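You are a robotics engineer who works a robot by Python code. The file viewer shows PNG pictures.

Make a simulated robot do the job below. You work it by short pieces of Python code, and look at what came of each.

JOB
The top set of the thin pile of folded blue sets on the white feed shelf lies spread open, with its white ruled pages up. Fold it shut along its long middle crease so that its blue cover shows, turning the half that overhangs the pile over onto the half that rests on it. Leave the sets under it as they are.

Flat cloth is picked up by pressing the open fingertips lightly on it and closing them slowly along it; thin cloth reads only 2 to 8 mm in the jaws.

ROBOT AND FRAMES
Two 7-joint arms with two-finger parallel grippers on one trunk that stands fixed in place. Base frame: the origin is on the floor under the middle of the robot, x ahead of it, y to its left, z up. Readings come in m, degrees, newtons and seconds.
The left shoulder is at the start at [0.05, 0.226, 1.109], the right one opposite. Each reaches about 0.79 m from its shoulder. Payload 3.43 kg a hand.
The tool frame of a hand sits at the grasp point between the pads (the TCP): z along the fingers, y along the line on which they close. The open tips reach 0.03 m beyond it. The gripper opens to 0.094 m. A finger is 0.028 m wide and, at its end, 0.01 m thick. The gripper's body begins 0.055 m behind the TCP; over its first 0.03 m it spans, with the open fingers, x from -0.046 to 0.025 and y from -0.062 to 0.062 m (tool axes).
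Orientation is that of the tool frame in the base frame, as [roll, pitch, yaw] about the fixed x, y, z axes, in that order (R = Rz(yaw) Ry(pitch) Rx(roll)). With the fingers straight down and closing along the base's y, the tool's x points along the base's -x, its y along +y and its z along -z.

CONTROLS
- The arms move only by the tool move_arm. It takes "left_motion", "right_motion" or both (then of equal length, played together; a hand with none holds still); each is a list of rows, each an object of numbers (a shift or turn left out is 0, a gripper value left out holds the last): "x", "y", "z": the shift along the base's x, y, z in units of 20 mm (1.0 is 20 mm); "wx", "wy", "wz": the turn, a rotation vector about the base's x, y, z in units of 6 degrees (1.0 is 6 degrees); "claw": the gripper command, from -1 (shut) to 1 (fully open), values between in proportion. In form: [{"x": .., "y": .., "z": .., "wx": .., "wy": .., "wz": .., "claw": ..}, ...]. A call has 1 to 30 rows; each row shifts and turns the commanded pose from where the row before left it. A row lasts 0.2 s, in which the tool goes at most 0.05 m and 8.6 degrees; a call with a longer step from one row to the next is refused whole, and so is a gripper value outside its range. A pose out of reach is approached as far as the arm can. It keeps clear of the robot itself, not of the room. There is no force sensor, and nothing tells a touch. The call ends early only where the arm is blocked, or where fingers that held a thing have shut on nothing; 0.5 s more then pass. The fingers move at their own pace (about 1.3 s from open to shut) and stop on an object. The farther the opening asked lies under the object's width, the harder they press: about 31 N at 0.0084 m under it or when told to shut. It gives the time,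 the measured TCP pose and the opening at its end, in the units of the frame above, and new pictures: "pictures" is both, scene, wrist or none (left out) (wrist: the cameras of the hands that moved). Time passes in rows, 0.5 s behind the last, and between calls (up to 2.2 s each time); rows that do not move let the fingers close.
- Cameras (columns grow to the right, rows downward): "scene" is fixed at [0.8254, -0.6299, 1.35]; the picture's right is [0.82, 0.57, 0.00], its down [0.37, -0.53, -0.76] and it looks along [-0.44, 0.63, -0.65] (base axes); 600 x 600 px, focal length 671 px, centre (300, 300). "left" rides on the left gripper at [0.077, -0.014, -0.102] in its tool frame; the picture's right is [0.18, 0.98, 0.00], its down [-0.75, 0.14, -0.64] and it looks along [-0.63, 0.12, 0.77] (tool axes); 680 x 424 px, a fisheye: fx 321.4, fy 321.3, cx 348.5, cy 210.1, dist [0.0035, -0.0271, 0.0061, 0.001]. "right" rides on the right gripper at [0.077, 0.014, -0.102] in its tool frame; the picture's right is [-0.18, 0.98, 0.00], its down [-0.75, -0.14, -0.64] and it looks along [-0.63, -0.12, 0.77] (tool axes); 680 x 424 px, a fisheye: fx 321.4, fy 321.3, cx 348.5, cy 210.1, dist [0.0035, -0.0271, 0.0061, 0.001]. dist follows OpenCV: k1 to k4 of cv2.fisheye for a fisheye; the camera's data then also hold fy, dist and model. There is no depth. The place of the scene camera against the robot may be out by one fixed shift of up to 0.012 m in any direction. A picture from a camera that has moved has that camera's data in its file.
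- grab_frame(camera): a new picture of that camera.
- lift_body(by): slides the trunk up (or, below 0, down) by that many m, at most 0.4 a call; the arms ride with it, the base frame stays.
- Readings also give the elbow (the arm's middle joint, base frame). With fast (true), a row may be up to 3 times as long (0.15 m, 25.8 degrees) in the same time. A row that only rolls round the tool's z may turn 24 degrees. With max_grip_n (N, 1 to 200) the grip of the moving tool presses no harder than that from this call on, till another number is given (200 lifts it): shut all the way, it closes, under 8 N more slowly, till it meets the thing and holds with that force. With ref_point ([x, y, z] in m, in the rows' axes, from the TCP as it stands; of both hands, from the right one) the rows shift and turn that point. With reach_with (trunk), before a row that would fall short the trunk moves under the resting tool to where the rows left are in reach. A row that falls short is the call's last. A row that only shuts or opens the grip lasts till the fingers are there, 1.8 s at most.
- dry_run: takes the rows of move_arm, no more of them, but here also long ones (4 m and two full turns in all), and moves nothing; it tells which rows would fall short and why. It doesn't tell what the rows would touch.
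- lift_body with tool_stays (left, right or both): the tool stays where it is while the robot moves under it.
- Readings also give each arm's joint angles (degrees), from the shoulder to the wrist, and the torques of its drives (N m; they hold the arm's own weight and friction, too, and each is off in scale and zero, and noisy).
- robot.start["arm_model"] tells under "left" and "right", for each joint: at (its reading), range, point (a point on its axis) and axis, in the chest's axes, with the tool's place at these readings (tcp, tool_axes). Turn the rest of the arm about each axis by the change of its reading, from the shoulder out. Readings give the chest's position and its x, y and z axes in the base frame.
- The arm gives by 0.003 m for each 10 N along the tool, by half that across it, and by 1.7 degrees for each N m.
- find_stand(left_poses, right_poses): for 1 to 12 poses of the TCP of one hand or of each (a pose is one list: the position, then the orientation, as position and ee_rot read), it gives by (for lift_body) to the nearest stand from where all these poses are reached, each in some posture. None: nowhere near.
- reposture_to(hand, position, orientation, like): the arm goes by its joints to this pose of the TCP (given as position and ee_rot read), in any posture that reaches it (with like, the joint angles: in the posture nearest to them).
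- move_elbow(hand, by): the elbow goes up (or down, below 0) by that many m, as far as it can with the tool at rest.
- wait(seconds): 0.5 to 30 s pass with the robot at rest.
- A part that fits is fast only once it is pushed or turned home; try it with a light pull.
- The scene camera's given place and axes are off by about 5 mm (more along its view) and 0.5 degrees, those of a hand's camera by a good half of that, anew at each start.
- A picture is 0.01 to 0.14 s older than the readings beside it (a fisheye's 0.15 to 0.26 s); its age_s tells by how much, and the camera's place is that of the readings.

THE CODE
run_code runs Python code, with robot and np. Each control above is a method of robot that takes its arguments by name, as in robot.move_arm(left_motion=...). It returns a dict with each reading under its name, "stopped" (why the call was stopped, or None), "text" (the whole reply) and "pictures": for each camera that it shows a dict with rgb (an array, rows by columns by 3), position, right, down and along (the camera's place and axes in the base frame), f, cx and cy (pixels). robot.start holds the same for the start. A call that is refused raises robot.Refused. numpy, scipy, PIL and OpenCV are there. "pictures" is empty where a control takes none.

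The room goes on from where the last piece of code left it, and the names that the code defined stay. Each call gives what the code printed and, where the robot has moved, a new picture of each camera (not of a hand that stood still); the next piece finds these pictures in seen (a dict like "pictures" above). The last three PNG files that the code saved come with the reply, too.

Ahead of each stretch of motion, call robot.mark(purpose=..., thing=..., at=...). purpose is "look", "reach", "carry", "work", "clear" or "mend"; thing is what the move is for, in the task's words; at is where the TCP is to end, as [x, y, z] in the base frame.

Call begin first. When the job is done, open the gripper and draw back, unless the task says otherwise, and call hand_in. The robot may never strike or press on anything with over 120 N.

Request:
begin()

```text
The code runs in /workdir/runs/start0.
time: 0.0
left_position: [0.4903, 0.04, 0.9611]
left_ee_rot: [179.9, 0.1, -179.9]
left_gripper_width: 0.0942
left_joint angles: [84.0, 15.6, -73.4, 81.3, 81.8, -103.8, 64.0]
left_joint torques: [10.9, -0.32, 4.5, 2.15, -0.14, 0.15, 0.21]
left_elbow: [0.3474, 0.2878, 1.0838]
right_position: [0.3456, -0.3215, 1.0516]
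right_ee_rot: [-180.0, 0.0, 180.0]
right_gripper_width: 0.0938
right_joint angles: [-6.9, 128.5, 14.2, 118.9, 126.4, -76.5, 31.8]
right_joint torques: [5.62, 7.66, 4.44, -2.97, 0.07, 0.0, 0.02]
right_elbow: [0.0932, -0.4597, 1.3001]
trunk travel left (down, up): [-0.137, 0.13]
chest position: [0.0009, 0.0008, 1.1093]
chest axes: [[1.0, 0.0, 0.0], [0.0, 1.0, 0.0], [0.0, 0.0, 1.0]]
at 0 s; pictures: scene, right, left
```

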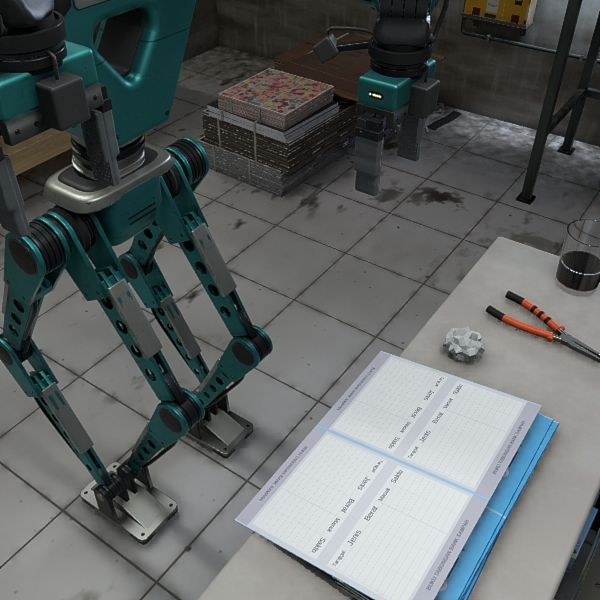

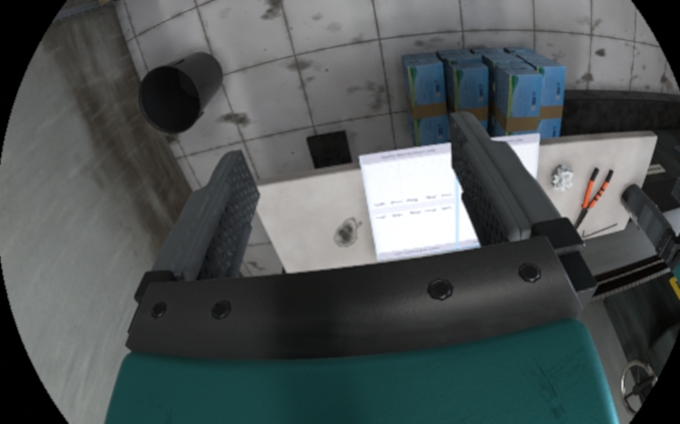

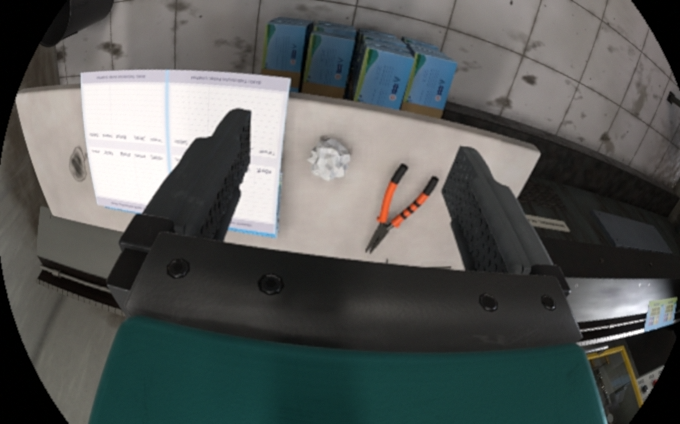

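```python
from PIL import Image
import cv2, json
S=robot.start
print(S.keys())
for k,p in S['pictures'].items():
    print(k,{a:(b if a!='rgb' else b.shape) for a,b in p.items()})
    Image.fromarray(p['rgb']).save(f'{k}0.png')
print(S['arm_model'])
def crop(p,box,sc,name):
    im=Image.fromarray(p['rgb'] if isinstance(p,dict) else p).crop(box)
    im=im.resize((int(im.width*sc),int(im.height*sc)),Image.BICUBIC); im.save(name)
crop(S['pictures']['scene'],(200,320,600,600),3,'a.png')
crop(S['pictures']['left'],(40,40,340,260),4,'b.png')
crop(S['pictures']['right'],(320,110,580,290),4,'c.png')
```

```text
dict_keys(['stopped', 'text', 'time', 'left_position', 'left_ee_rot', 'left_gripper_width', 'left_joint angles', 'left_joint torques', 'left_elbow', 'right_position', 'right_ee_rot', 'right_gripper_width', 'right_joint angles', 'right_joint torques', 'right_elbow', 'trunk travel left (down, up)', 'chest position', 'chest axes', 'pictures', 'arm_model'])
scene {'position': array([ 0.8254, -0.6299,  1.35  ]), 'right': array([0.821 , 0.5709, 0.    ]), 'down': array([ 0.3693, -0.531 , -0.7626]), 'along': array([-0.4354,  0.6261, -0.6468]), 'f': 671.4, 'cx': 300.0, 'cy': 300.0, 'age_s': 0.041, 'rgb': (600, 600, 3)}
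right {'position': array([ 0.2685, -0.3066,  1.154 ]), 'right': array([ 1.842e-01,  9.829e-01, -7.000e-04]), 'down': array([ 0.7533, -0.1407,  0.6424]), 'along': array([ 0.6313, -0.1189, -0.7664]), 'f': 321.4, 'cx': 348.5, 'cy': 210.1, 'fy': 321.3, 'dist': array([ 0.0035, -0.0271,  0.0061,  0.001 ]), 'model': 'fisheye', 'age_s': 0.201, 'rgb': (424, 680, 3)}
left {'position': array([0.412 , 0.0253, 1.0613]), 'right': array([-0.186 ,  0.9825,  0.001 ]), 'down': array([0.7542, 0.1421, 0.6411]), 'along': array([ 0.6298,  0.12  , -0.7674]), 'f': 321.4, 'cx': 348.5, 'cy': 210.1, 'fy': 321.3, 'dist': array([ 0.0035, -0.0271,  0.0061,  0.001 ]), 'model': 'fisheye', 'age_s': 0.222, 'rgb': (424, 680, 3)}
{'left': {'at': [84.02, 15.63, -73.42, 81.33, 81.85, -103.82, 63.97], 'range': [[-66.0, 170.0], [-23.0, 147.0], [-147.0, 147.0], [2.0, 144.0], [-164.0, 164.0], [-115.0, 115.0], [-172.0, 172.0]], 'point': [[0.05, 0.1612, 0.0], [0.05, 0.2256, 0.0], [0.1373, 0.2502, -0.0092], [0.3467, 0.289, -0.0254], [0.405, 0.2151, -0.0057], [0.4905, 0.0408, 0.0421], [0.4905, 0.0408, -0.0129]], 'axis': [[0.0, -1.0, 0.0], [0.1043, 0.0, 0.9946], [-0.9578, -0.2694, 0.1004], [-0.0235, -0.2748, -0.9612], [-0.4277, 0.8718, -0.2388], [-0.8978, -0.4403, 0.0003], [0.0003, 0.0001, 1.0]], 'slides': [False, False, False, False, False, False, False], 'tcp': [0.4905, 0.0408, -0.1479], 'tool_axes': [[-1.0, -0.0016, 0.0003], [-0.0016, 1.0, -0.0001], [-0.0003, -0.0001, -1.0]]}, 'right': {'at': [-6.93, 128.47, 14.24, 118.92, 126.37, -76.48, 31.82], 'range': [[-66.0, 170.0], [-23.0, 147.0], [-147.0, 147.0], [2.0, 144.0], [-164.0, 164.0], [-115.0, 115.0], [-172.0, 172.0]], 'point': [[0.05, -0.1612, 0.0], [0.05, -0.2256, 0.0], [0.0568, -0.297, 0.0563], [0.0925, -0.4604, 0.1891], [0.1811, -0.4244, 0.1787], [0.3463, -0.3219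, 0.132], [0.3463, -0.3219, 0.077]], 'axis': [[0.0, -1.0, 0.0], [-0.9927, 0.0, 0.1206], [0.075, -0.7829, 0.6176], [-0.1527, 0.603, 0.783], [0.8263, 0.5125, -0.2336], [0.5271, -0.8498, -0.0001], [0.0001, 0.0002, -1.0]], 'slides': [False, False, False, False, False, False, False], 'tcp': [0.3463, -0.3219, -0.058], 'tool_axes': [[-1.0, 0.0001, -0.0001], [0.0001, 1.0, 0.0002], [0.0001, 0.0002, -1.0]]}}
at 0 s; pictures: a.png, b.png, c.png
```

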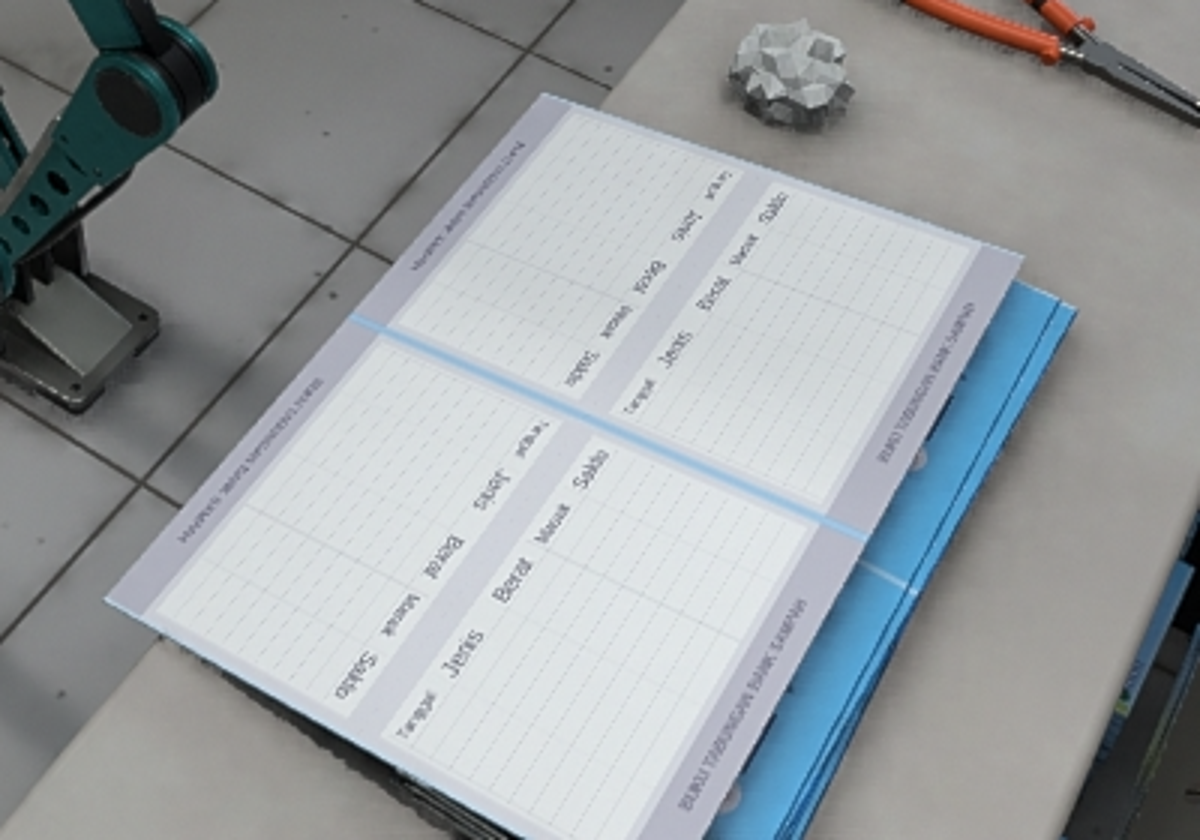

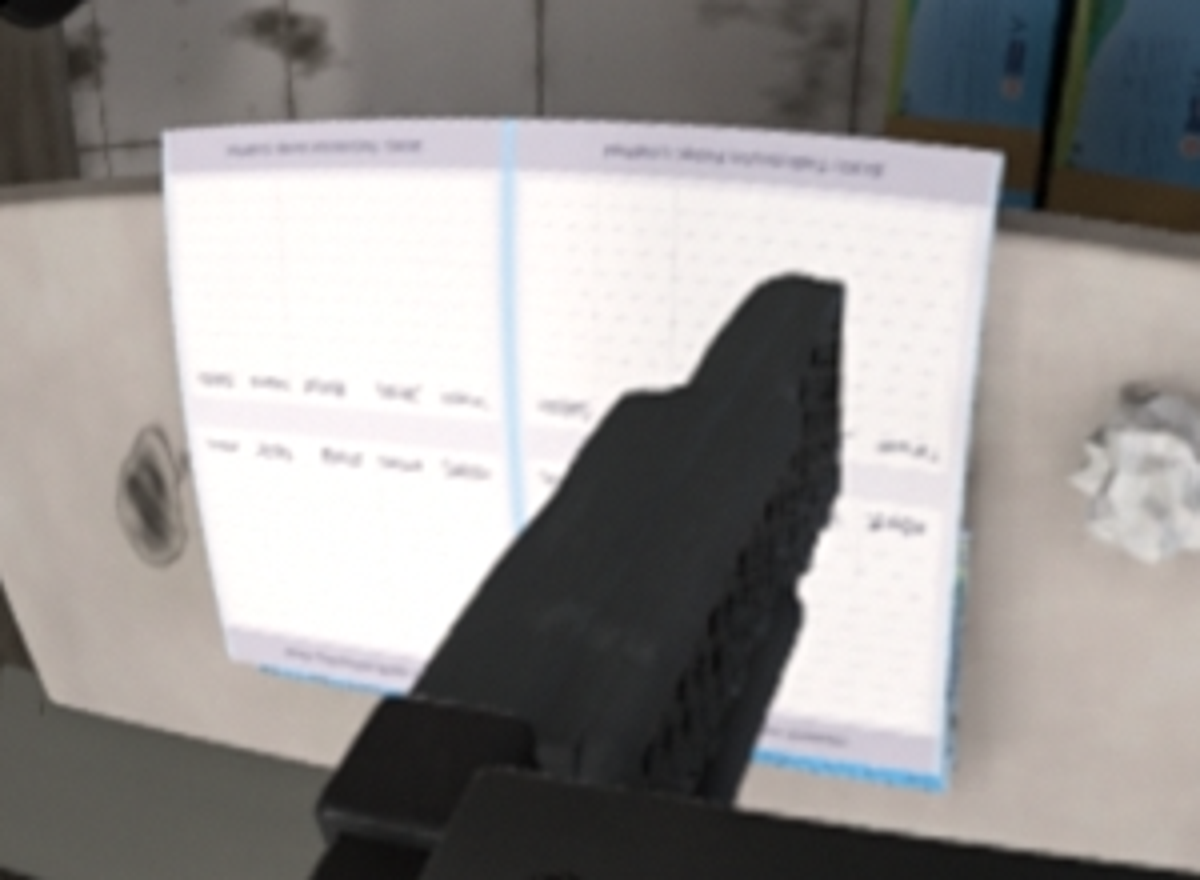

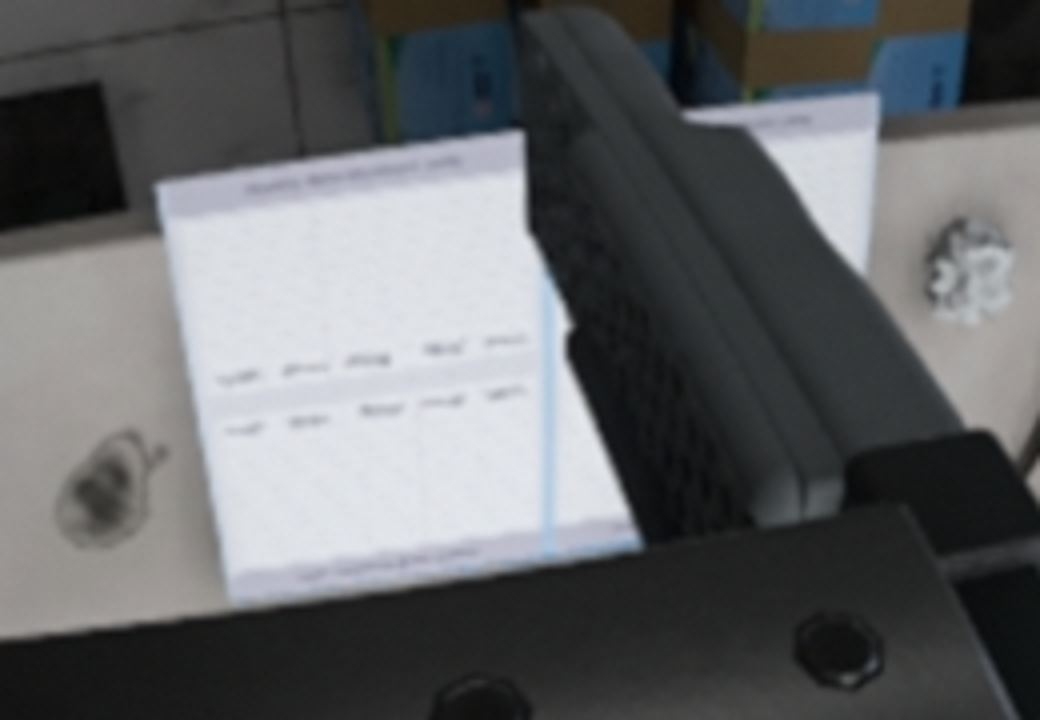

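```python
def ray(p,u,v):
    if p.get('model')=='fisheye':
        K=np.array([[p['f'],0,p['cx']],[0,p['fy'],p['cy']],[0,0,1.]])
        x,y=cv2.fisheye.undistortPoints(np.array([[[u,v]]],float),K,np.array(p['dist'],float))[0,0]
    else:
        x,y=(u-p['cx'])/p['f'],(v-p['cy'])/p['f']
    d=x*np.array(p['right'])+y*np.array(p['down'])+np.array(p['along'])
    return np.array(p['position']),d/np.linalg.norm(d)
def proj(p,P):
    P=np.atleast_2d(P)-p['position']
    c=np.stack([P@p['right'],P@p['down'],P@p['along']],1)
    if p.get('model')=='fisheye':
        r=np.hypot(c[:,0],c[:,1]); th=np.arctan2(r,c[:,2]); k=p['dist']
        td=th*(1+k[0]*th**2+k[1]*th**4+k[2]*th**6+k[3]*th**8)
        return np.stack([p['cx']+p['f']*td*c[:,0]/r,p['cy']+p['fy']*td*c[:,1]/r],1)
    return np.stack([p['cx']+p['f']*c[:,0]/c[:,2],p['cy']+p['f']*c[:,1]/c[:,2]],1)
def tri(obs):
    A=np.zeros((3,3));b=np.zeros(3);rs=[ray(*o) for o in obs]
    for o,d in rs:
        M=np.eye(3)-np.outer(d,d);A+=M;b+=M@o
    P=np.linalg.solve(A,b)
    return P,[round(float(np.linalg.norm(np.cross(P-o,d))),4) for o,d in rs]
def onz(p,u,v,z):
    o,d=ray(p,u,v);return o+d*(z-o[2])/d[2]
np.set_printoptions(precision=4,suppress=True)
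sc,L,R=[S['pictures'][k] for k in('scene','left','right')]
s_=lambda u,v:(sc,200+u/3-.5,320+v/3-.5)
l_=lambda u,v:(L,40+u/4-.5,40+v/4-.5)
r_=lambda u,v:(R,320+u/4-.5,110+v/4-.5)
pts={'A nearleft':[s_(543,94),l_(1003,154),r_(878,94)],
'B nearright':[s_(105,600),l_(165,132),r_(157,185)],
'C farleft':[s_(1024,257),l_(945,776)],
'nearmid':[s_(352,318),l_(511,121)],
'centre':[s_(590,417),l_(513,437),r_(548,367)],
'D':[l_(230,657),r_(232,606)],
'crease right':[s_(365,735),l_(188,412),r_(199,405)],
'crease left':[s_(765,167),l_(968,494)],
'pile farleft':[s_(1076,308),l_(945,792)],
'ball':[s_(790,75),l_(1155,480),r_(970,270)]}
for k,o in pts.items(): print(k,*tri(o))
for k in ['A nearleft','B nearright','centre','crease right']:
    print(k,'LR',*tri(pts[k][1:]),'SL',*tri(pts[k][:2]),'SR',*tri(pts[k][::2]))
```

```text
A nearleft [ 0.5332 -0.0186  0.693 ] [0.0037, 0.0053, 0.0038]
B nearright [ 0.5333 -0.3409  0.6963] [0.0039, 0.0048, 0.0015]
C farleft [ 0.7566 -0.0191  0.7224] [0.0015, 0.0015]
nearmid [ 0.5338 -0.1819  0.6933] [0.0045, 0.0045]
centre [ 0.6438 -0.1809  0.7122] [0.0037, 0.0066, 0.0038]
D [ 0.7473 -0.3387  0.7362] [0.0034, 0.0034]
crease right [ 0.643  -0.3393  0.7116] [0.0051, 0.0047, 0.0014]
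crease left [ 0.6434 -0.0187  0.7061] [0.0027, 0.0027]
pile farleft [ 0.7812 -0.0203  0.7079] [0.0023, 0.0023]
ball [0.6273 0.043  0.7082] [0.0031, 0.0046, 0.0048]
A nearleft LR [ 0.5271 -0.0209  0.7038] [0.0017, 0.0017] SL [ 0.5331 -0.0199  0.69  ] [0.0039, 0.0039] SR [ 0.5359 -0.0145  0.69  ] [0.0019, 0.0019]
B nearright LR [ 0.5289 -0.3388  0.7025] [0.0015, 0.0015] SL [ 0.5331 -0.3418  0.6957] [0.0043, 0.0043] SR [ 0.536  -0.3395  0.6934] [0.0004, 0.0004]
centre LR [ 0.6365 -0.1802  0.7198] [0.0038, 0.0038] SL [ 0.6431 -0.182   0.7095] [0.0048, 0.0048] SR [ 0.6475 -0.1789  0.7117] [0.0011, 0.0011]
crease right LR [ 0.6371 -0.3384  0.7164] [0.0001, 0.0001] SL [ 0.6436 -0.3398  0.7126] [0.0048, 0.0048] SR [ 0.6457 -0.3372  0.708 ] [0.0021, 0.0021]
at 0 s; pictures: none, as the robot has not moved
```

```python
def cropg(p,box,sc_,name,gamma=1.0):
    a=(p['rgb'] if isinstance(p,dict) else p).astype(float)/255
    a=(a**gamma*255).astype(np.uint8)
    crop(a,box,sc_,name)
cropg(sc,(220,490,400,600),7,'a.png',0.6)
cropg(sc,(440,380,600,600),5,'b.png',0.8)
cropg(L,(230,130,320,260),8,'c.png')
```

```text
at 0 s; pictures: a.png, b.png, c.png
```

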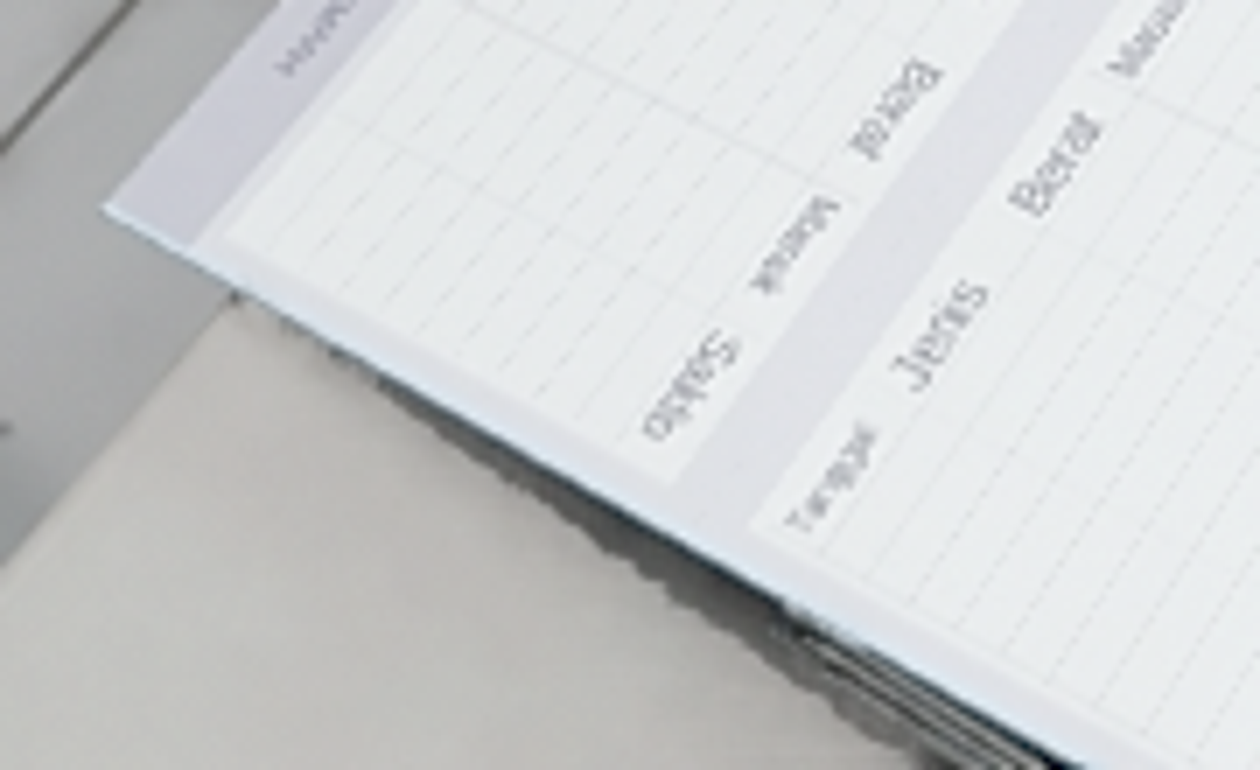

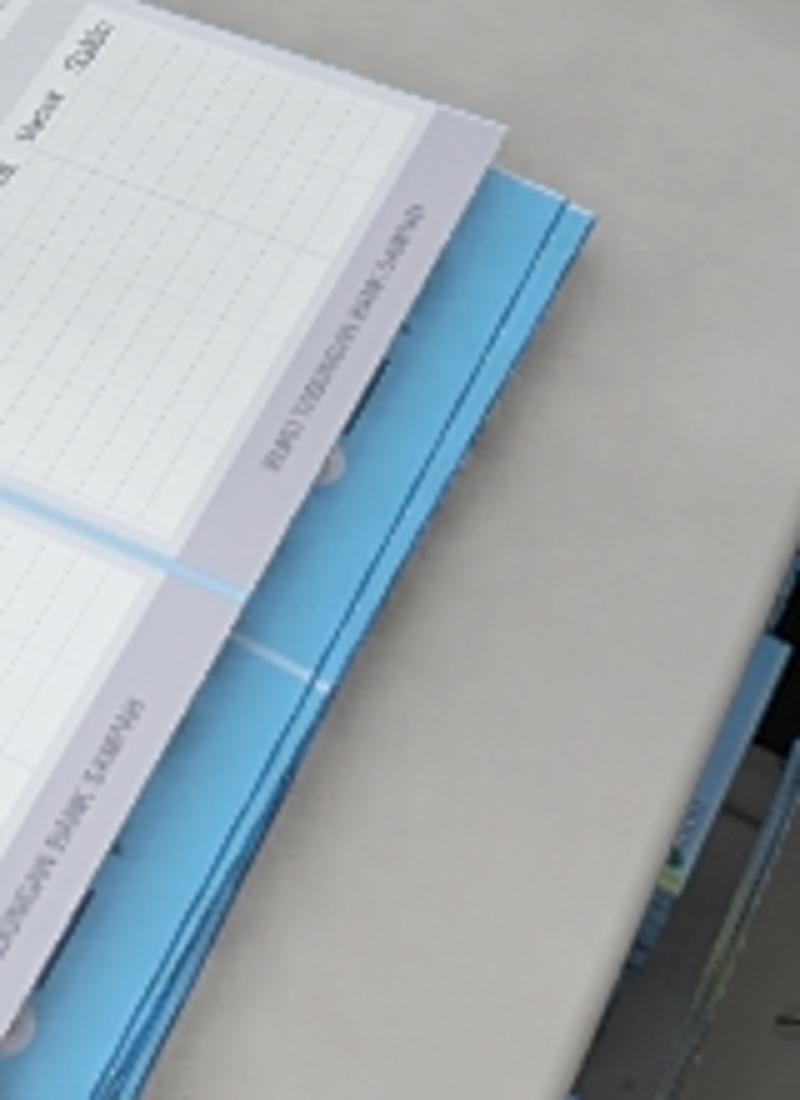

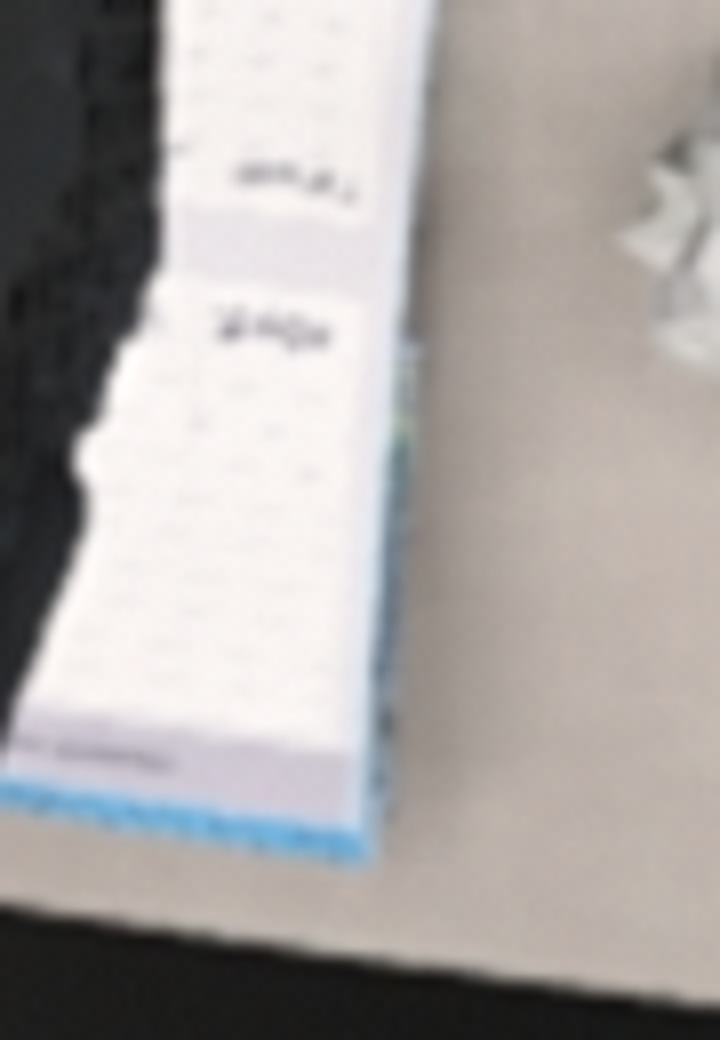

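```python
from scipy.ndimage import map_coordinates, gaussian_filter
def tile(items,name,half=14,z=12):
    ims=[]
    for p,u,v in items:
        u0,v0=int(round(u))-half,int(round(v))-half
        im=np.array(Image.fromarray(p['rgb']).crop((u0,v0,u0+2*half+1,v0+2*half+1)).resize(((2*half+1)*z,)*2,Image.BICUBIC))
        c=(int((u-u0+.5)*z),int((v-v0+.5)*z))
        cv2.circle(im,c,4,(255,0,0),1)
        cv2.putText(im,f'{u:.1f},{v:.1f}',(3,15),0,0.5,(255,0,0),1)
        ims.append(im)
    while len(ims)%3: ims.append(ims[0]*0)
    Image.fromarray(np.vstack([np.hstack(ims[i:i+3]) for i in range(0,len(ims),3)])).save(name)
tile(pts['A nearleft']+pts['B nearright']+[(sc,498,236),(L,540,153),(R,657,135)],'a.png')
# overlay fingertips in scene
im=sc['rgb'].copy(); im=cv2.resize(im,None,fx=4,fy=4,interpolation=cv2.INTER_CUBIC)
for h in('left','right'):
    P=np.array(S[h+'_position'])
    for sy in(-1,1):
        for dx in(-.014,.014):
            for dy in(.047,.057):
                q=proj(sc,P+[dx,sy*dy,-.03])[0]
                cv2.circle(im,(int((q[0]+.5)*4),int((q[1]+.5)*4)),3,(255,0,0),-1)
Image.fromarray(np.hstack([im[300:1000,1300:1900],im[300:1000,0:600]])).save('b.png')
cropg(L,(0,0,680,424),2,'c.png',0.7)
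print(tri([(sc,498,236),(L,540,153),(R,657,135)]), tri([(L,540,153),(R,657,135)]))
print(tri([(L,457,63),(R,565,67)]),tri([(L,272,20),(R,404,57)]))
```

```text
(array([0.5591, 0.3498, 0.687 ]), [0.0027, 0.004, 0.0057]) (array([0.5464, 0.3237, 0.7122]), [0.0004, 0.0004])
(array([0.532 , 0.3164, 0.2988]), [0.0019, 0.0019]) (array([ 0.5355, -0.173 ,  0.0953]), [0.0053, 0.0053])
at 0 s; pictures: a.png, b.png, c.png
```

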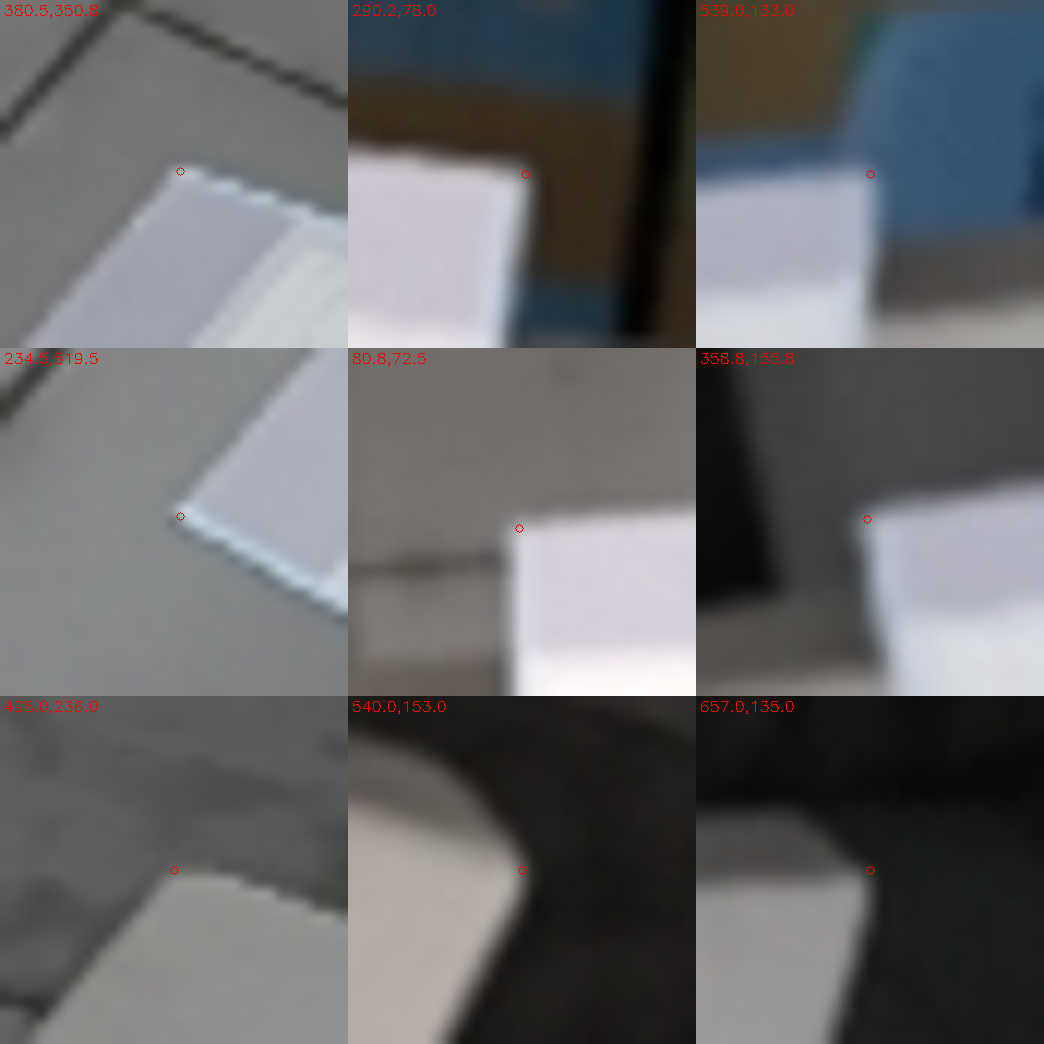

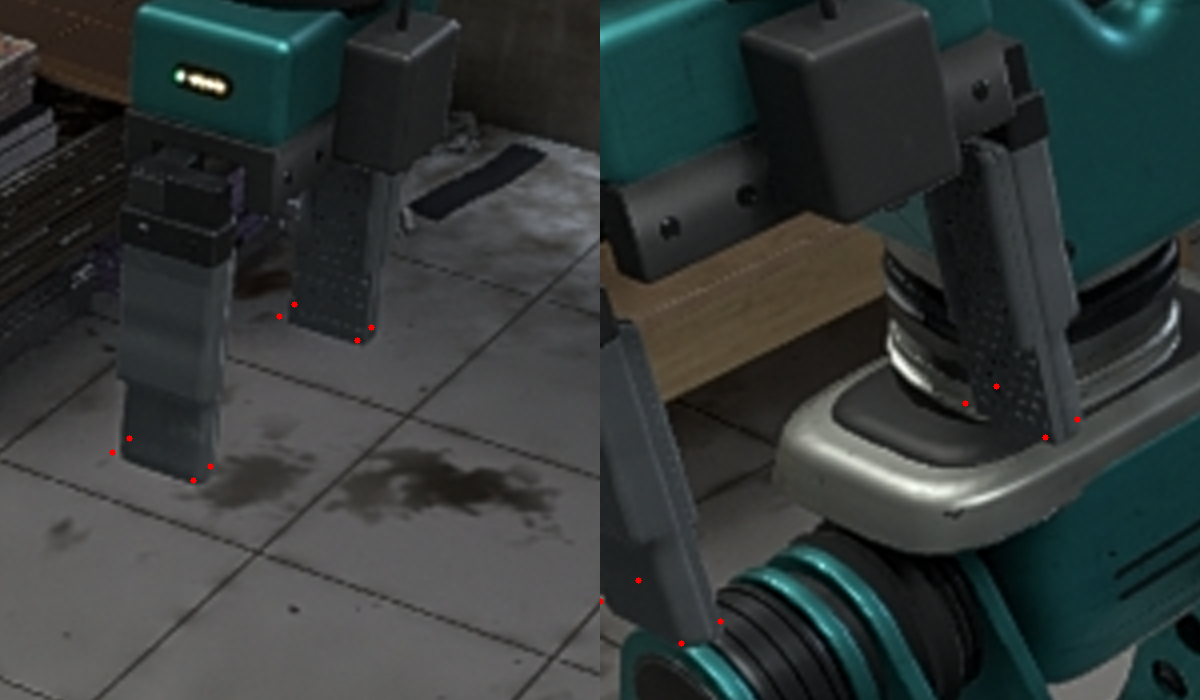

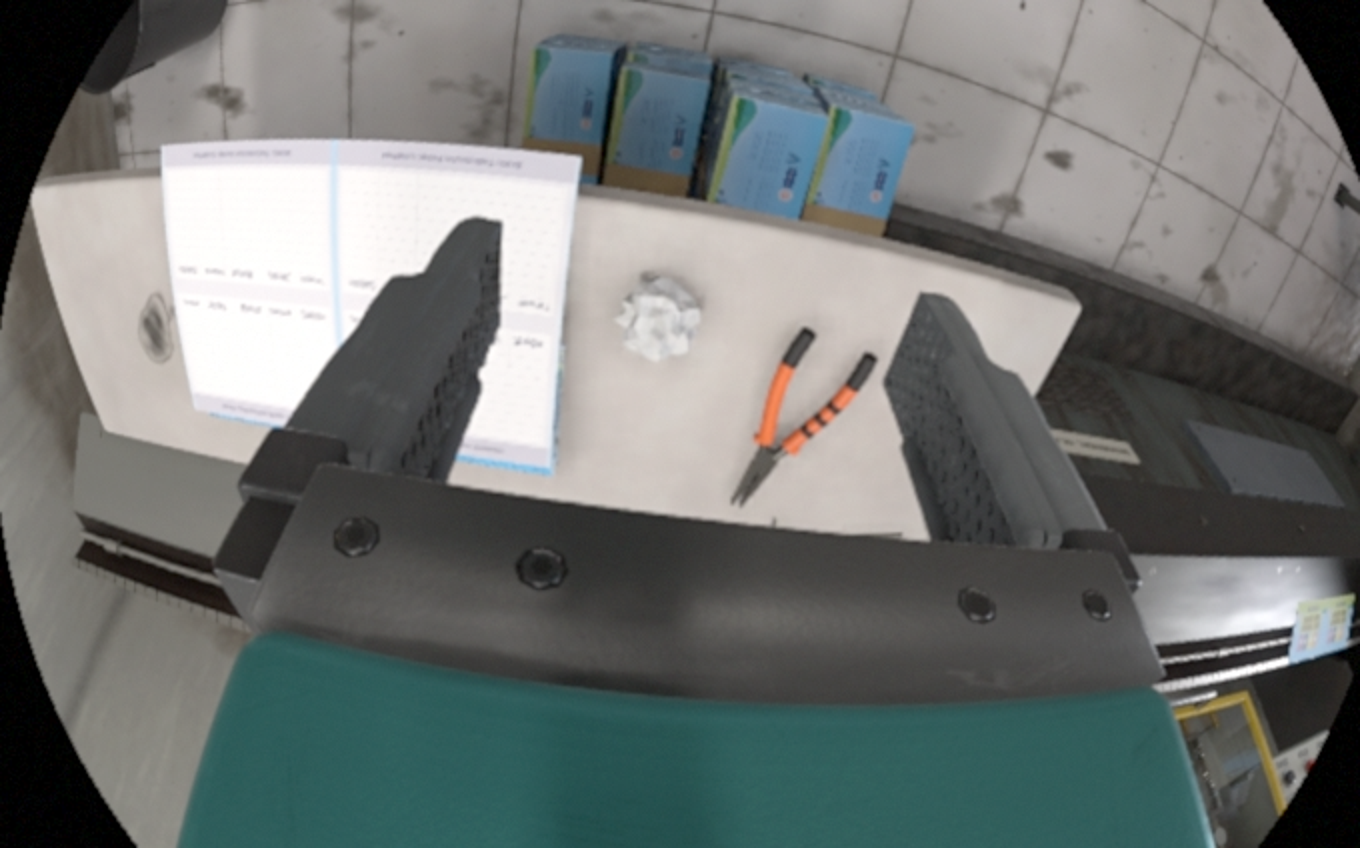

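```python
from scipy.spatial.transform import Rotation as Ro, Slerp
def pose_of(r,h='right'):
    return np.array(r[h+'_position'],float),Ro.from_euler('xyz',r[h+'_ee_rot'],degrees=True)
def ori(pitch,s=1,yaw=0):
    a=np.radians(pitch); z=np.array([np.cos(a),0,-np.sin(a)]); x=np.array([0,s,0.])
    return Ro.from_euler('z',yaw,degrees=True)*Ro.from_matrix(np.stack([x,np.cross(z,x),z],1))
def rows_from(P0,R0,seq):
    rows=[]
    for it in seq:
        P,Rr=it[:2]; d=(np.array(P)-P0)/0.02; w=(Rr*R0.inv()).as_rotvec(degrees=True)/6
        row=dict(zip(['x','y','z','wx','wy','wz'],map(float,np.r_[d,w])))
        if len(it)>2 and it[2] is not None: row['claw']=float(np.clip(it[2]/0.094*2-1,-1,1))
        rows.append(row); P0,R0=np.array(P),Rr
    return rows
P0,R0=pose_of(S)
C=np.array([0.643,-0.18,0.712])
def arc(th,r): a=np.radians(th); return C+r*np.array([-np.cos(a),0,np.sin(a)])
for s in(1,-1):
    seq=[([0.46,-0.18,0.70],ori(0,s))]+[(arc(t,0.122),ori(t,s)) for t in(0,20,40,60,70,80,85)]+[([0.66,-0.18,0.81],ori(65,s)),([0.70,-0.18,0.77],ori(55,s)),([0.70,-0.18,0.742],ori(50,s)),([0.66,-0.05,0.742],ori(50,s)),([0.66,-0.32,0.742],ori(50,s))]
    d=robot.dry_run(right_motion=rows_from(P0,R0,seq)); print(s,d['text'], {k:v for k,v in d.items() if k!='text'})
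am=S['arm_model']['right']
def fk(q,am=am):
    T=np.eye(4); pts_=[]
    for qi,a,p,ax in zip(q,am['at'],am['point'],am['axis']):
        pts_.append((T@np.r_[p,1])[:3])
        M=np.eye(4); M[:3,:3]=Ro.from_rotvec(np.array(ax)*np.radians(qi-a)).as_matrix(); M[:3,3]=p-M[:3,:3]@p; T=T@M
    ch=np.array(S['chest position'])
    return (T@np.r_[am['tcp'],1])[:3]+ch, Ro.from_matrix(T[:3,:3]@np.array(am['tool_axes']).T), np.array(pts_)+ch
def ikstep(q,P,Rr):
    q=np.array(q,float)
    for i in range(8):
        p,r,_=fk(q); e=np.r_[P-p,0.3*(Rr*r.inv()).as_rotvec()]
        J=[]
        for j in range(7):
            q2=q.copy();q2[j]+=.01;p2,r2,_=fk(q2);J.append(np.r_[p2-p,0.3*(r2*r.inv()).as_rotvec()]/.01)
        q+=np.linalg.pinv(np.array(J).T)@e
        if np.linalg.norm(e)<1e-4:break
    return q
for s in(1,-1):
    q=np.array(am['at']); Pp,Rp=P0,R0
    seq=[([0.46,-0.18,0.70],ori(0,s))]+[(arc(t,0.122),ori(t,s)) for t in(0,40,80)]+[([0.66,-0.18,0.81],ori(65,s)),([0.70,-0.18,0.742],ori(50,s))]
    for P,Rr in seq:
        sl=Slerp([0,1],Ro.concatenate([Rp,Rr]))
        for t in np.linspace(0,1,12)[1:]: q=ikstep(q,Pp+(np.array(P)-Pp)*t,sl(t))
        Pp,Rp=np.array(P),Rr; print(s,np.round(q),fk(q)[2][3])
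```

```text
1 right hand would fall short: row 1, 2, 3, 4, 5, 6, 7, 8, 9, 10, 11, 12, 13 (row 1: joint 1, 7 at its end (1 is at the shoulder); short by 0.168 m and 51.0 degrees; another posture of the arm reaches the last pose; with reach_with the robot looks for a place from which the rows are in reach) {'stopped': None, 'right hand would fall short': 'row 1, 2, 3, 4, 5, 6, 7, 8, 9, 10, 11, 12, 13 (row 1: joint 1, 7 at its end (1 is at the shoulder); short by 0.168 m and 51.0 degrees; another posture of the arm reaches the last pose; with reach_with the robot looks for a place from which the rows are in reach)', 'pictures': {}}
-1 right hand would fall short: row 1, 2, 3, 4, 5, 6, 7, 8, 9, 10, 11, 12, 13 (row 1: joint 1, 2 at its end (1 is at the shoulder); short by 0.185 m and 55.0 degrees; another posture of the arm reaches the last pose; with reach_with the robot looks for a place from which the rows are in reach) {'stopped': None, 'right hand would fall short': 'row 1, 2, 3, 4, 5, 6, 7, 8, 9, 10, 11, 12, 13 (row 1: joint 1, 2 at its end (1 is at the shoulder); short by 0.185 m and 55.0 degrees; another posture of the arm reaches the last pose; with reach_with the robot looks for a place from which the rows are in reach)', 'pictures': {}}
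1 [-136.  147.   65.   85.  -55.  -84.  224.] [ 0.2292 -0.3772  0.9152]
1 [-131.  149.   68.   79.  -51.  -76.  226.] [ 0.2493 -0.3654  0.9261]
1 [-105.  138.   72.  102.   14.  -57.  186.] [ 0.2793 -0.4142  1.0409]
1 [-94. 158.  77.  56.  90. -68. 125.] [ 0.339  -0.3208  1.0871]
1 [-96. 158.  74.  56.  78. -52. 133.] [ 0.3374 -0.3211  1.073 ]
1 [-106.  165.   70.   41.   62.  -31.  143.] [ 0.336  -0.2838  1.0201]
-1 [-110.  191.   -4.   85.   12. -105.   93.] [ 0.3253 -0.17    0.9893]
-1 [-106.  190.   -4.   79.   11.  -94.   92.] [ 0.3329 -0.1734  1.0066]
-1 [-69. 189.   1. 102.   8. -41.  92.] [ 0.3376 -0.1764  1.1996]
-1 [-72. 187.  -4.  56.   7.  42.  92.] [ 0.344  -0.1884  1.1832]
-1 [-76. 188.  -4.  56.   7.  23.  92.] [ 0.3479 -0.1866  1.1641]
-1 [-93. 188.  -8.  41.   7.   7.  94.] [ 0.351  -0.1863  1.0756]
at 0 s; pictures: scene
```

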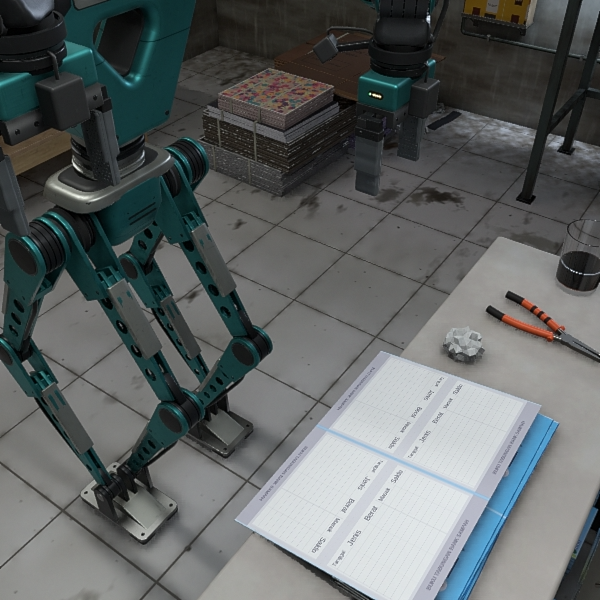

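```python
from scipy.optimize import least_squares
rng=np.array(am['range'])
def ik(P,Rr,q0,w=1e-4):
    def f(q):
        p,r,_=fk(q); return np.r_[np.array(P)-p,0.3*(Rr*r.inv()).as_rotvec(),w*np.radians(q-q0)]
    s=least_squares(f,np.clip(q0,rng[:,0]+5,rng[:,1]-5),bounds=(rng[:,0]+3,rng[:,1]-3),max_nfev=60)
    return s.x,np.linalg.norm(s.fun[:6])
Pp=np.array([0.46,-0.18,0.70]); q0=np.array(am['at'])
rs=np.random.RandomState(0)
for s in(1,-1):
    out=[]
    for i in range(40):
        q,e=ik(Pp,ori(0,s),rs.uniform(rng[:,0],rng[:,1]))
        if e<1e-3:
            path=np.array([fk(q0+(q-q0)*t)[0] for t in np.linspace(0,1,15)])
            u=(Pp-P0)/np.linalg.norm(Pp-P0); dev=np.linalg.norm(np.cross(path-P0,u),axis=1).max()
            out.append((np.abs(q-q0).max().round(),q.round(),fk(q)[2][3].round(2),round(dev,3),path[:,0].max().round(3),path[:,2].min().round(3)))
    for o in sorted(out,key=lambda o:o[0]): print(s,*o)
```

```text
1 112.0 [ -8.  17. -29.  85.  69.  33.  37.] [ 0.03 -0.3   0.82] 0.168 0.496 0.7
1 114.0 [ -9.  14. -25.  85.  64.  30.  39.] [ 0.02 -0.29  0.81] 0.17 0.496 0.7
1 117.0 [-11.  11. -21.  85.  57.  28.  43.] [ 0.01 -0.28  0.81] 0.173 0.496 0.7
1 125.0 [-13.   3. -12.  85.  36.  22.  56.] [ 0.   -0.24  0.81] 0.187 0.497 0.698
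1 127.0 [  4.  30. -53.  85.  91.  51.  32.] [ 0.08 -0.36  0.84] 0.17 0.5 0.7
1 136.0 [-14.  -8.   0.  85.  -7.  19.  89.] [-0.   -0.18  0.81] 0.225 0.506 0.698
1 136.0 [-14.  -7.  -0.  85.  -5.  18.  88.] [-0.   -0.19  0.81] 0.224 0.505 0.698
1 139.0 [ 16.  35. -72.  85. 103.  62.  34.] [ 0.13 -0.38  0.86] 0.175 0.502 0.7
1 140.0 [-14. -11.   5.  85. 158. -20. -79.] [-0.   -0.17  0.82] 0.097 0.471 0.7
1 143.0 [-14. -10.   3.  85. -17.  19.  97.] [-0.   -0.17  0.81] 0.234 0.508 0.7
1 146.0 [-14. -11.   4.  85. -19.  19.  99.] [-0.   -0.17  0.81] 0.237 0.509 0.7
1 148.0 [-12. -20.  14.  85. 131. -25. -60.] [ 0.01 -0.13  0.82] 0.107 0.471 0.7
1 148.0 [-12. -20.  15.  85. 131. -25. -60.] [ 0.01 -0.13  0.82] 0.107 0.471 0.7
1 149.0 [-14. -12.   5.  85. -22.  20. 101.] [-0.   -0.17  0.82] 0.24 0.51 0.7
1 151.0 [ 32.  36. -95.  85. 115.  75.  39.] [ 0.18 -0.39  0.89] 0.177 0.5 0.698
1 157.0 [-14. -14.   7.  85. -31.  21. 107.] [ 0.   -0.15  0.82] 0.248 0.512 0.7
1 162.0 [-13. -15.   9.  85. -36.  22. 111.] [ 0.   -0.15  0.82] 0.252 0.513 0.7
1 163.0 [  47.   33. -118.   85.  128.   86.   46.] [ 0.24 -0.37  0.92] 0.17 0.495 0.689
1 173.0 [-13. -19.  13.  85. -46.  24. 118.] [ 0.01 -0.13  0.82] 0.262 0.516 0.7
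1 184.0 [  41.   35. -110.   85.  -57.  -82. -137.] [ 0.22 -0.38  0.91] 0.341 0.463 0.677
1 185.0 [  40.   35. -107.   85.  -59.  -81. -138.] [ 0.21 -0.38  0.91] 0.342 0.464 0.679
1 202.0 [  18.   35.  -75.   85.  -76.  -64. -145.] [ 0.14 -0.38  0.86] 0.338 0.469 0.691
1 219.0 [   1.   27.  -48.   85.  -93.  -47. -147.] [ 0.07 -0.35  0.83] 0.325 0.471 0.697
1 240.0 [  -9.   15.  -27.   85. -113.  -32. -142.] [ 0.02 -0.3   0.81] 0.317 0.474 0.7
1 250.0 [ -11.   11.  -21.   85. -124.  -27. -137.] [ 0.01 -0.27  0.81] 0.316 0.478 0.7
1 265.0 [ -12.    5.  -14.   85. -138.  -23. -127.] [ 0.   -0.25  0.81] 0.317 0.485 0.7
1 267.0 [ -13.    4.  -13.   85. -140.  -22. -126.] [ 0.   -0.24  0.81] 0.317 0.486 0.7
1 268.0 [ -13.    4.  -13.   85. -142.  -22. -125.] [ 0.   -0.24  0.81] 0.317 0.486 0.7
-1 139.0 [-14. -11.   4.  85. 161. -19.  98.] [-0.   -0.17  0.81] 0.096 0.471 0.7
-1 141.0 [ -14.   -2.   -6.   85.   16.   19. -109.] [-0.   -0.21  0.81] 0.204 0.5 0.697
-1 143.0 [-13. -15.   9.  85. 146. -21. 110.] [ 0.   -0.15  0.82] 0.1 0.471 0.7
-1 144.0 [-13. -15.   9.  85. 145. -21. 110.] [ 0.   -0.15  0.82] 0.101 0.471 0.7
-1 145.0 [-14. -11.   4.  85. -19.  19. -82.] [-0.   -0.17  0.81] 0.237 0.509 0.7
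-1 147.0 [ -13.   -0.   -8.   85.   24.   20. -115.] [-0.   -0.22  0.81] 0.197 0.499 0.697
-1 148.0 [-12. -20.  15.  85. 131. -25. 120.] [ 0.01 -0.13  0.82] 0.107 0.471 0.7
-1 156.0 [ -13.    3.  -12.   85.   36.   22. -124.] [ 0.   -0.24  0.81] 0.187 0.498 0.698
-1 160.0 [ -12.    5.  -14.   85.   42.   23. -128.] [ 0.   -0.25  0.81] 0.182 0.497 0.699
-1 162.0 [ -12.    7.  -16.   85.   46.   24. -130.] [ 0.01 -0.25  0.81] 0.18 0.497 0.699
-1 166.0 [  47.   32. -118.   85.  128.   86. -134.] [ 0.24 -0.37  0.92] 0.17 0.495 0.689
-1 176.0 [-12. -20.  15.  85. -49.  25. -60.] [ 0.01 -0.13  0.82] 0.265 0.517 0.7
-1 178.0 [  48.   32. -120.   85.  -51.  -87.   46.] [ 0.24 -0.37  0.92] 0.339 0.46 0.669
-1 179.0 [  -2.   25.  -42.   85.   83.   43. -147.] [ 0.06 -0.34  0.83] 0.168 0.499 0.7
-1 179.0 [   5.   30.  -54.   85.   92.   52. -147.] [ 0.09 -0.36  0.84] 0.171 0.5 0.7
-1 187.0 [  38.   35. -104.   85.  -60.  -79.   41.] [ 0.21 -0.39  0.9 ] 0.342 0.464 0.68
-1 190.0 [ 34.  36. -99.  85. -63. -77.  40.] [ 0.19 -0.39  0.89] 0.342 0.465 0.682
-1 207.0 [ 12.  34. -66.  85. -81. -59.  33.] [ 0.11 -0.38  0.85] 0.334 0.469 0.693
-1 214.0 [  5.  30. -55.  85. -88. -52.  33.] [ 0.09 -0.36  0.84] 0.329 0.47 0.695
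-1 222.0 [ -1.  26. -44.  85. -95. -45.  33.] [ 0.06 -0.34  0.83] 0.323 0.471 0.698
-1 231.0 [  -6.   20.  -34.   85. -105.  -37.   35.] [ 0.04 -0.32  0.82] 0.319 0.473 0.7
-1 232.0 [  -6.   20.  -34.   85. -105.  -37.   35.] [ 0.04 -0.32  0.82] 0.318 0.473 0.7
-1 275.0 [ -13.    2.  -10.   85. -149.  -21.   60.] [ 0.   -0.23  0.81] 0.317 0.489 0.7
-1 280.0 [ -13.    1.   -9.   85. -154.  -20.   64.] [-0.   -0.22  0.81] 0.318 0.49 0.7
at 0 s; pictures: none, as the robot has not moved
```

```python
Pp=np.array([0.455,-0.18,0.705])
for qg in([-8,17,-29,85,69,33,37],[0,27,-47,85,86,46,33]):
    q,e=ik(Pp,ori(0,1),np.array(qg,float)); q=ikstep(np.array(qg,float),Pp,ori(0,1)); print('goal',q.round(1))
    for t in np.linspace(0,1,11):
        p,r,j=fk(q0+(q-q0)*t); tips=p+r.apply([[0,.057,.03],[0,-.057,.03]]); print('  ',p.round(3),tips.round(3).tolist(),j[3].round(2))
    Pq,Rq=Pp,ori(0,1)
    seq=[(arc(t,0.122),ori(t,1)) for t in(0,20,40,60,80)]+[([0.66,-0.18,0.81],ori(65,1)),([0.70,-0.18,0.742],ori(50,1)),([0.66,-0.06,0.742],ori(50,1)),([0.66,-0.31,0.742],ori(50,1))]
    for P,Rr in seq:
        sl=Slerp([0,1],Ro.concatenate([Rq,Rr]))
        for t in np.linspace(0,1,8)[1:]: q=ikstep(q,Pq+(np.array(P)-Pq)*t,sl(t))
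        Pq,Rq=np.array(P),Rr; print(np.round(q),fk(q)[2][3])
```

```text
goal [ -9.1  16.8 -28.3  87.5  69.6  32.8  35.7]
   [ 0.347 -0.321  1.051] [[0.347, -0.264, 1.021], [0.347, -0.378, 1.021]] [ 0.09 -0.46  1.3 ]
   [ 0.39  -0.337  1.023] [[0.4, -0.276, 1.006], [0.39, -0.387, 0.983]] [ 0.09 -0.49  1.25]
   [ 0.426 -0.355  0.992] [[0.446, -0.294, 0.988], [0.429, -0.397, 0.943]] [ 0.08 -0.52  1.19]
   [ 0.456 -0.372  0.954] [[0.483, -0.314, 0.964], [0.461, -0.406, 0.899]] [ 0.07 -0.53  1.13]
   [ 0.477 -0.383  0.91 ] [[0.509, -0.331, 0.931], [0.484, -0.409, 0.852]] [ 0.07 -0.53  1.07]
   [ 0.489 -0.383  0.862] [[0.525, -0.34, 0.893], [0.5, -0.404, 0.802]] [ 0.06 -0.51  1.01]
   [ 0.493 -0.371  0.813] [[0.531, -0.336, 0.852], [0.507, -0.386, 0.752]] [ 0.05 -0.49  0.96]
   [ 0.49  -0.343  0.768] [[0.528, -0.317, 0.813], [0.508, -0.353, 0.707]] [ 0.04 -0.46  0.91]
   [ 0.482 -0.3    0.732] [[0.519, -0.283, 0.782], [0.503, -0.307, 0.671]] [ 0.03 -0.41  0.87]
   [ 0.47  -0.245  0.71 ] [[0.504, -0.236, 0.764], [0.495, -0.248, 0.651]] [ 0.03 -0.36  0.84]
   [ 0.455 -0.18   0.705] [[0.485, -0.18, 0.762], [0.485, -0.18, 0.648]] [ 0.02 -0.3   0.82]
[  1.  14. -27.  79.  71.  29.  36.] [ 0.0759 -0.2881  0.8125]
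[  4.  19. -28.  99. 149.  37. -36.] [ 0.0889 -0.317   0.8216]
[ 20.  24. -32. 102. 182.  65. -52.] [ 0.1632 -0.338   0.8499]
[ 37.  19. -31.  88. 200.  85. -62.] [ 0.2412 -0.313   0.8886]
[ 57.  10. -31.  56. 208.  95. -71.] [ 0.3132 -0.266   0.9603]
[ 53.  10. -32.  56. 203.  78. -70.] [ 0.3016 -0.2691  0.9423]
[ 50.   7. -34.  41. 196.  47. -68.] [ 0.2947 -0.2504  0.9287]
[ 46.  -2. -39.  49. 182.  55. -53.] [ 0.2794 -0.1998  0.9096]
[ 40.  25. -29.  58. 209.  50. -78.] [ 0.2457 -0.3433  0.9075]
goal [ -0.5  27.4 -46.   87.5  87.   46.3  31.3]
   [ 0.347 -0.321  1.051] [[0.347, -0.264, 1.021], [0.347, -0.378, 1.021]] [ 0.09 -0.46  1.3 ]
   [ 0.389 -0.337  1.023] [[0.4, -0.275, 1.007], [0.389, -0.386, 0.982]] [ 0.09 -0.49  1.25]
   [ 0.426 -0.355  0.992] [[0.446, -0.294, 0.99], [0.427, -0.395, 0.942]] [ 0.08 -0.51  1.2 ]
   [ 0.456 -0.371  0.955] [[0.484, -0.315, 0.966], [0.459, -0.403, 0.899]] [ 0.07 -0.53  1.15]
   [ 0.477 -0.383  0.912] [[0.511, -0.333, 0.935], [0.484, -0.407, 0.852]] [ 0.07 -0.53  1.09]
   [ 0.491 -0.383  0.864] [[0.528, -0.342, 0.897], [0.501, -0.402, 0.803]] [ 0.07 -0.52  1.04]
   [ 0.496 -0.371  0.815] [[0.534, -0.338, 0.855], [0.51, -0.384, 0.754]] [ 0.06 -0.5   0.99]
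   [ 0.494 -0.343  0.771] [[0.533, -0.319, 0.817], [0.512, -0.352, 0.709]] [ 0.06 -0.48  0.94]
   [ 0.486 -0.3    0.735] [[0.523, -0.284, 0.785], [0.508, -0.305, 0.674]] [ 0.06 -0.44  0.9 ]
   [ 0.473 -0.244  0.712] [[0.507, -0.237, 0.766], [0.499, -0.247, 0.653]] [ 0.06 -0.4   0.86]
   [ 0.455 -0.18   0.705] [[0.485, -0.18, 0.762], [0.485, -0.18, 0.648]] [ 0.06 -0.35  0.83]
[  9.  24. -45.  79.  89.  41.  32.] [ 0.1087 -0.333   0.8306]
[ 12.  29. -42.  99. 147.  43. -19.] [ 0.12   -0.3624  0.8466]
[ 28.  32. -45. 102. 185.  64. -40.] [ 0.1856 -0.3755  0.8816]
[ 44.  26. -43.  88. 209.  81. -53.] [ 0.2532 -0.3473  0.9175]
[ 61.  14. -43.  56. 220.  92. -66.] [ 0.3177 -0.2875  0.9768]
[ 57.  15. -44.  56. 213.  75. -64.] [ 0.3075 -0.2907  0.9593]
[ 53.  10. -46.  41. 204.  46. -62.] [ 0.3007 -0.2653  0.94  ]
[ 50.   2. -51.  49. 190.  55. -46.] [ 0.2911 -0.2173  0.9224]
[ 45.  30. -43.  58. 216.  46. -71.] [ 0.2512 -0.3652  0.928 ]
at 0 s; pictures: none, as the robot has not moved
```

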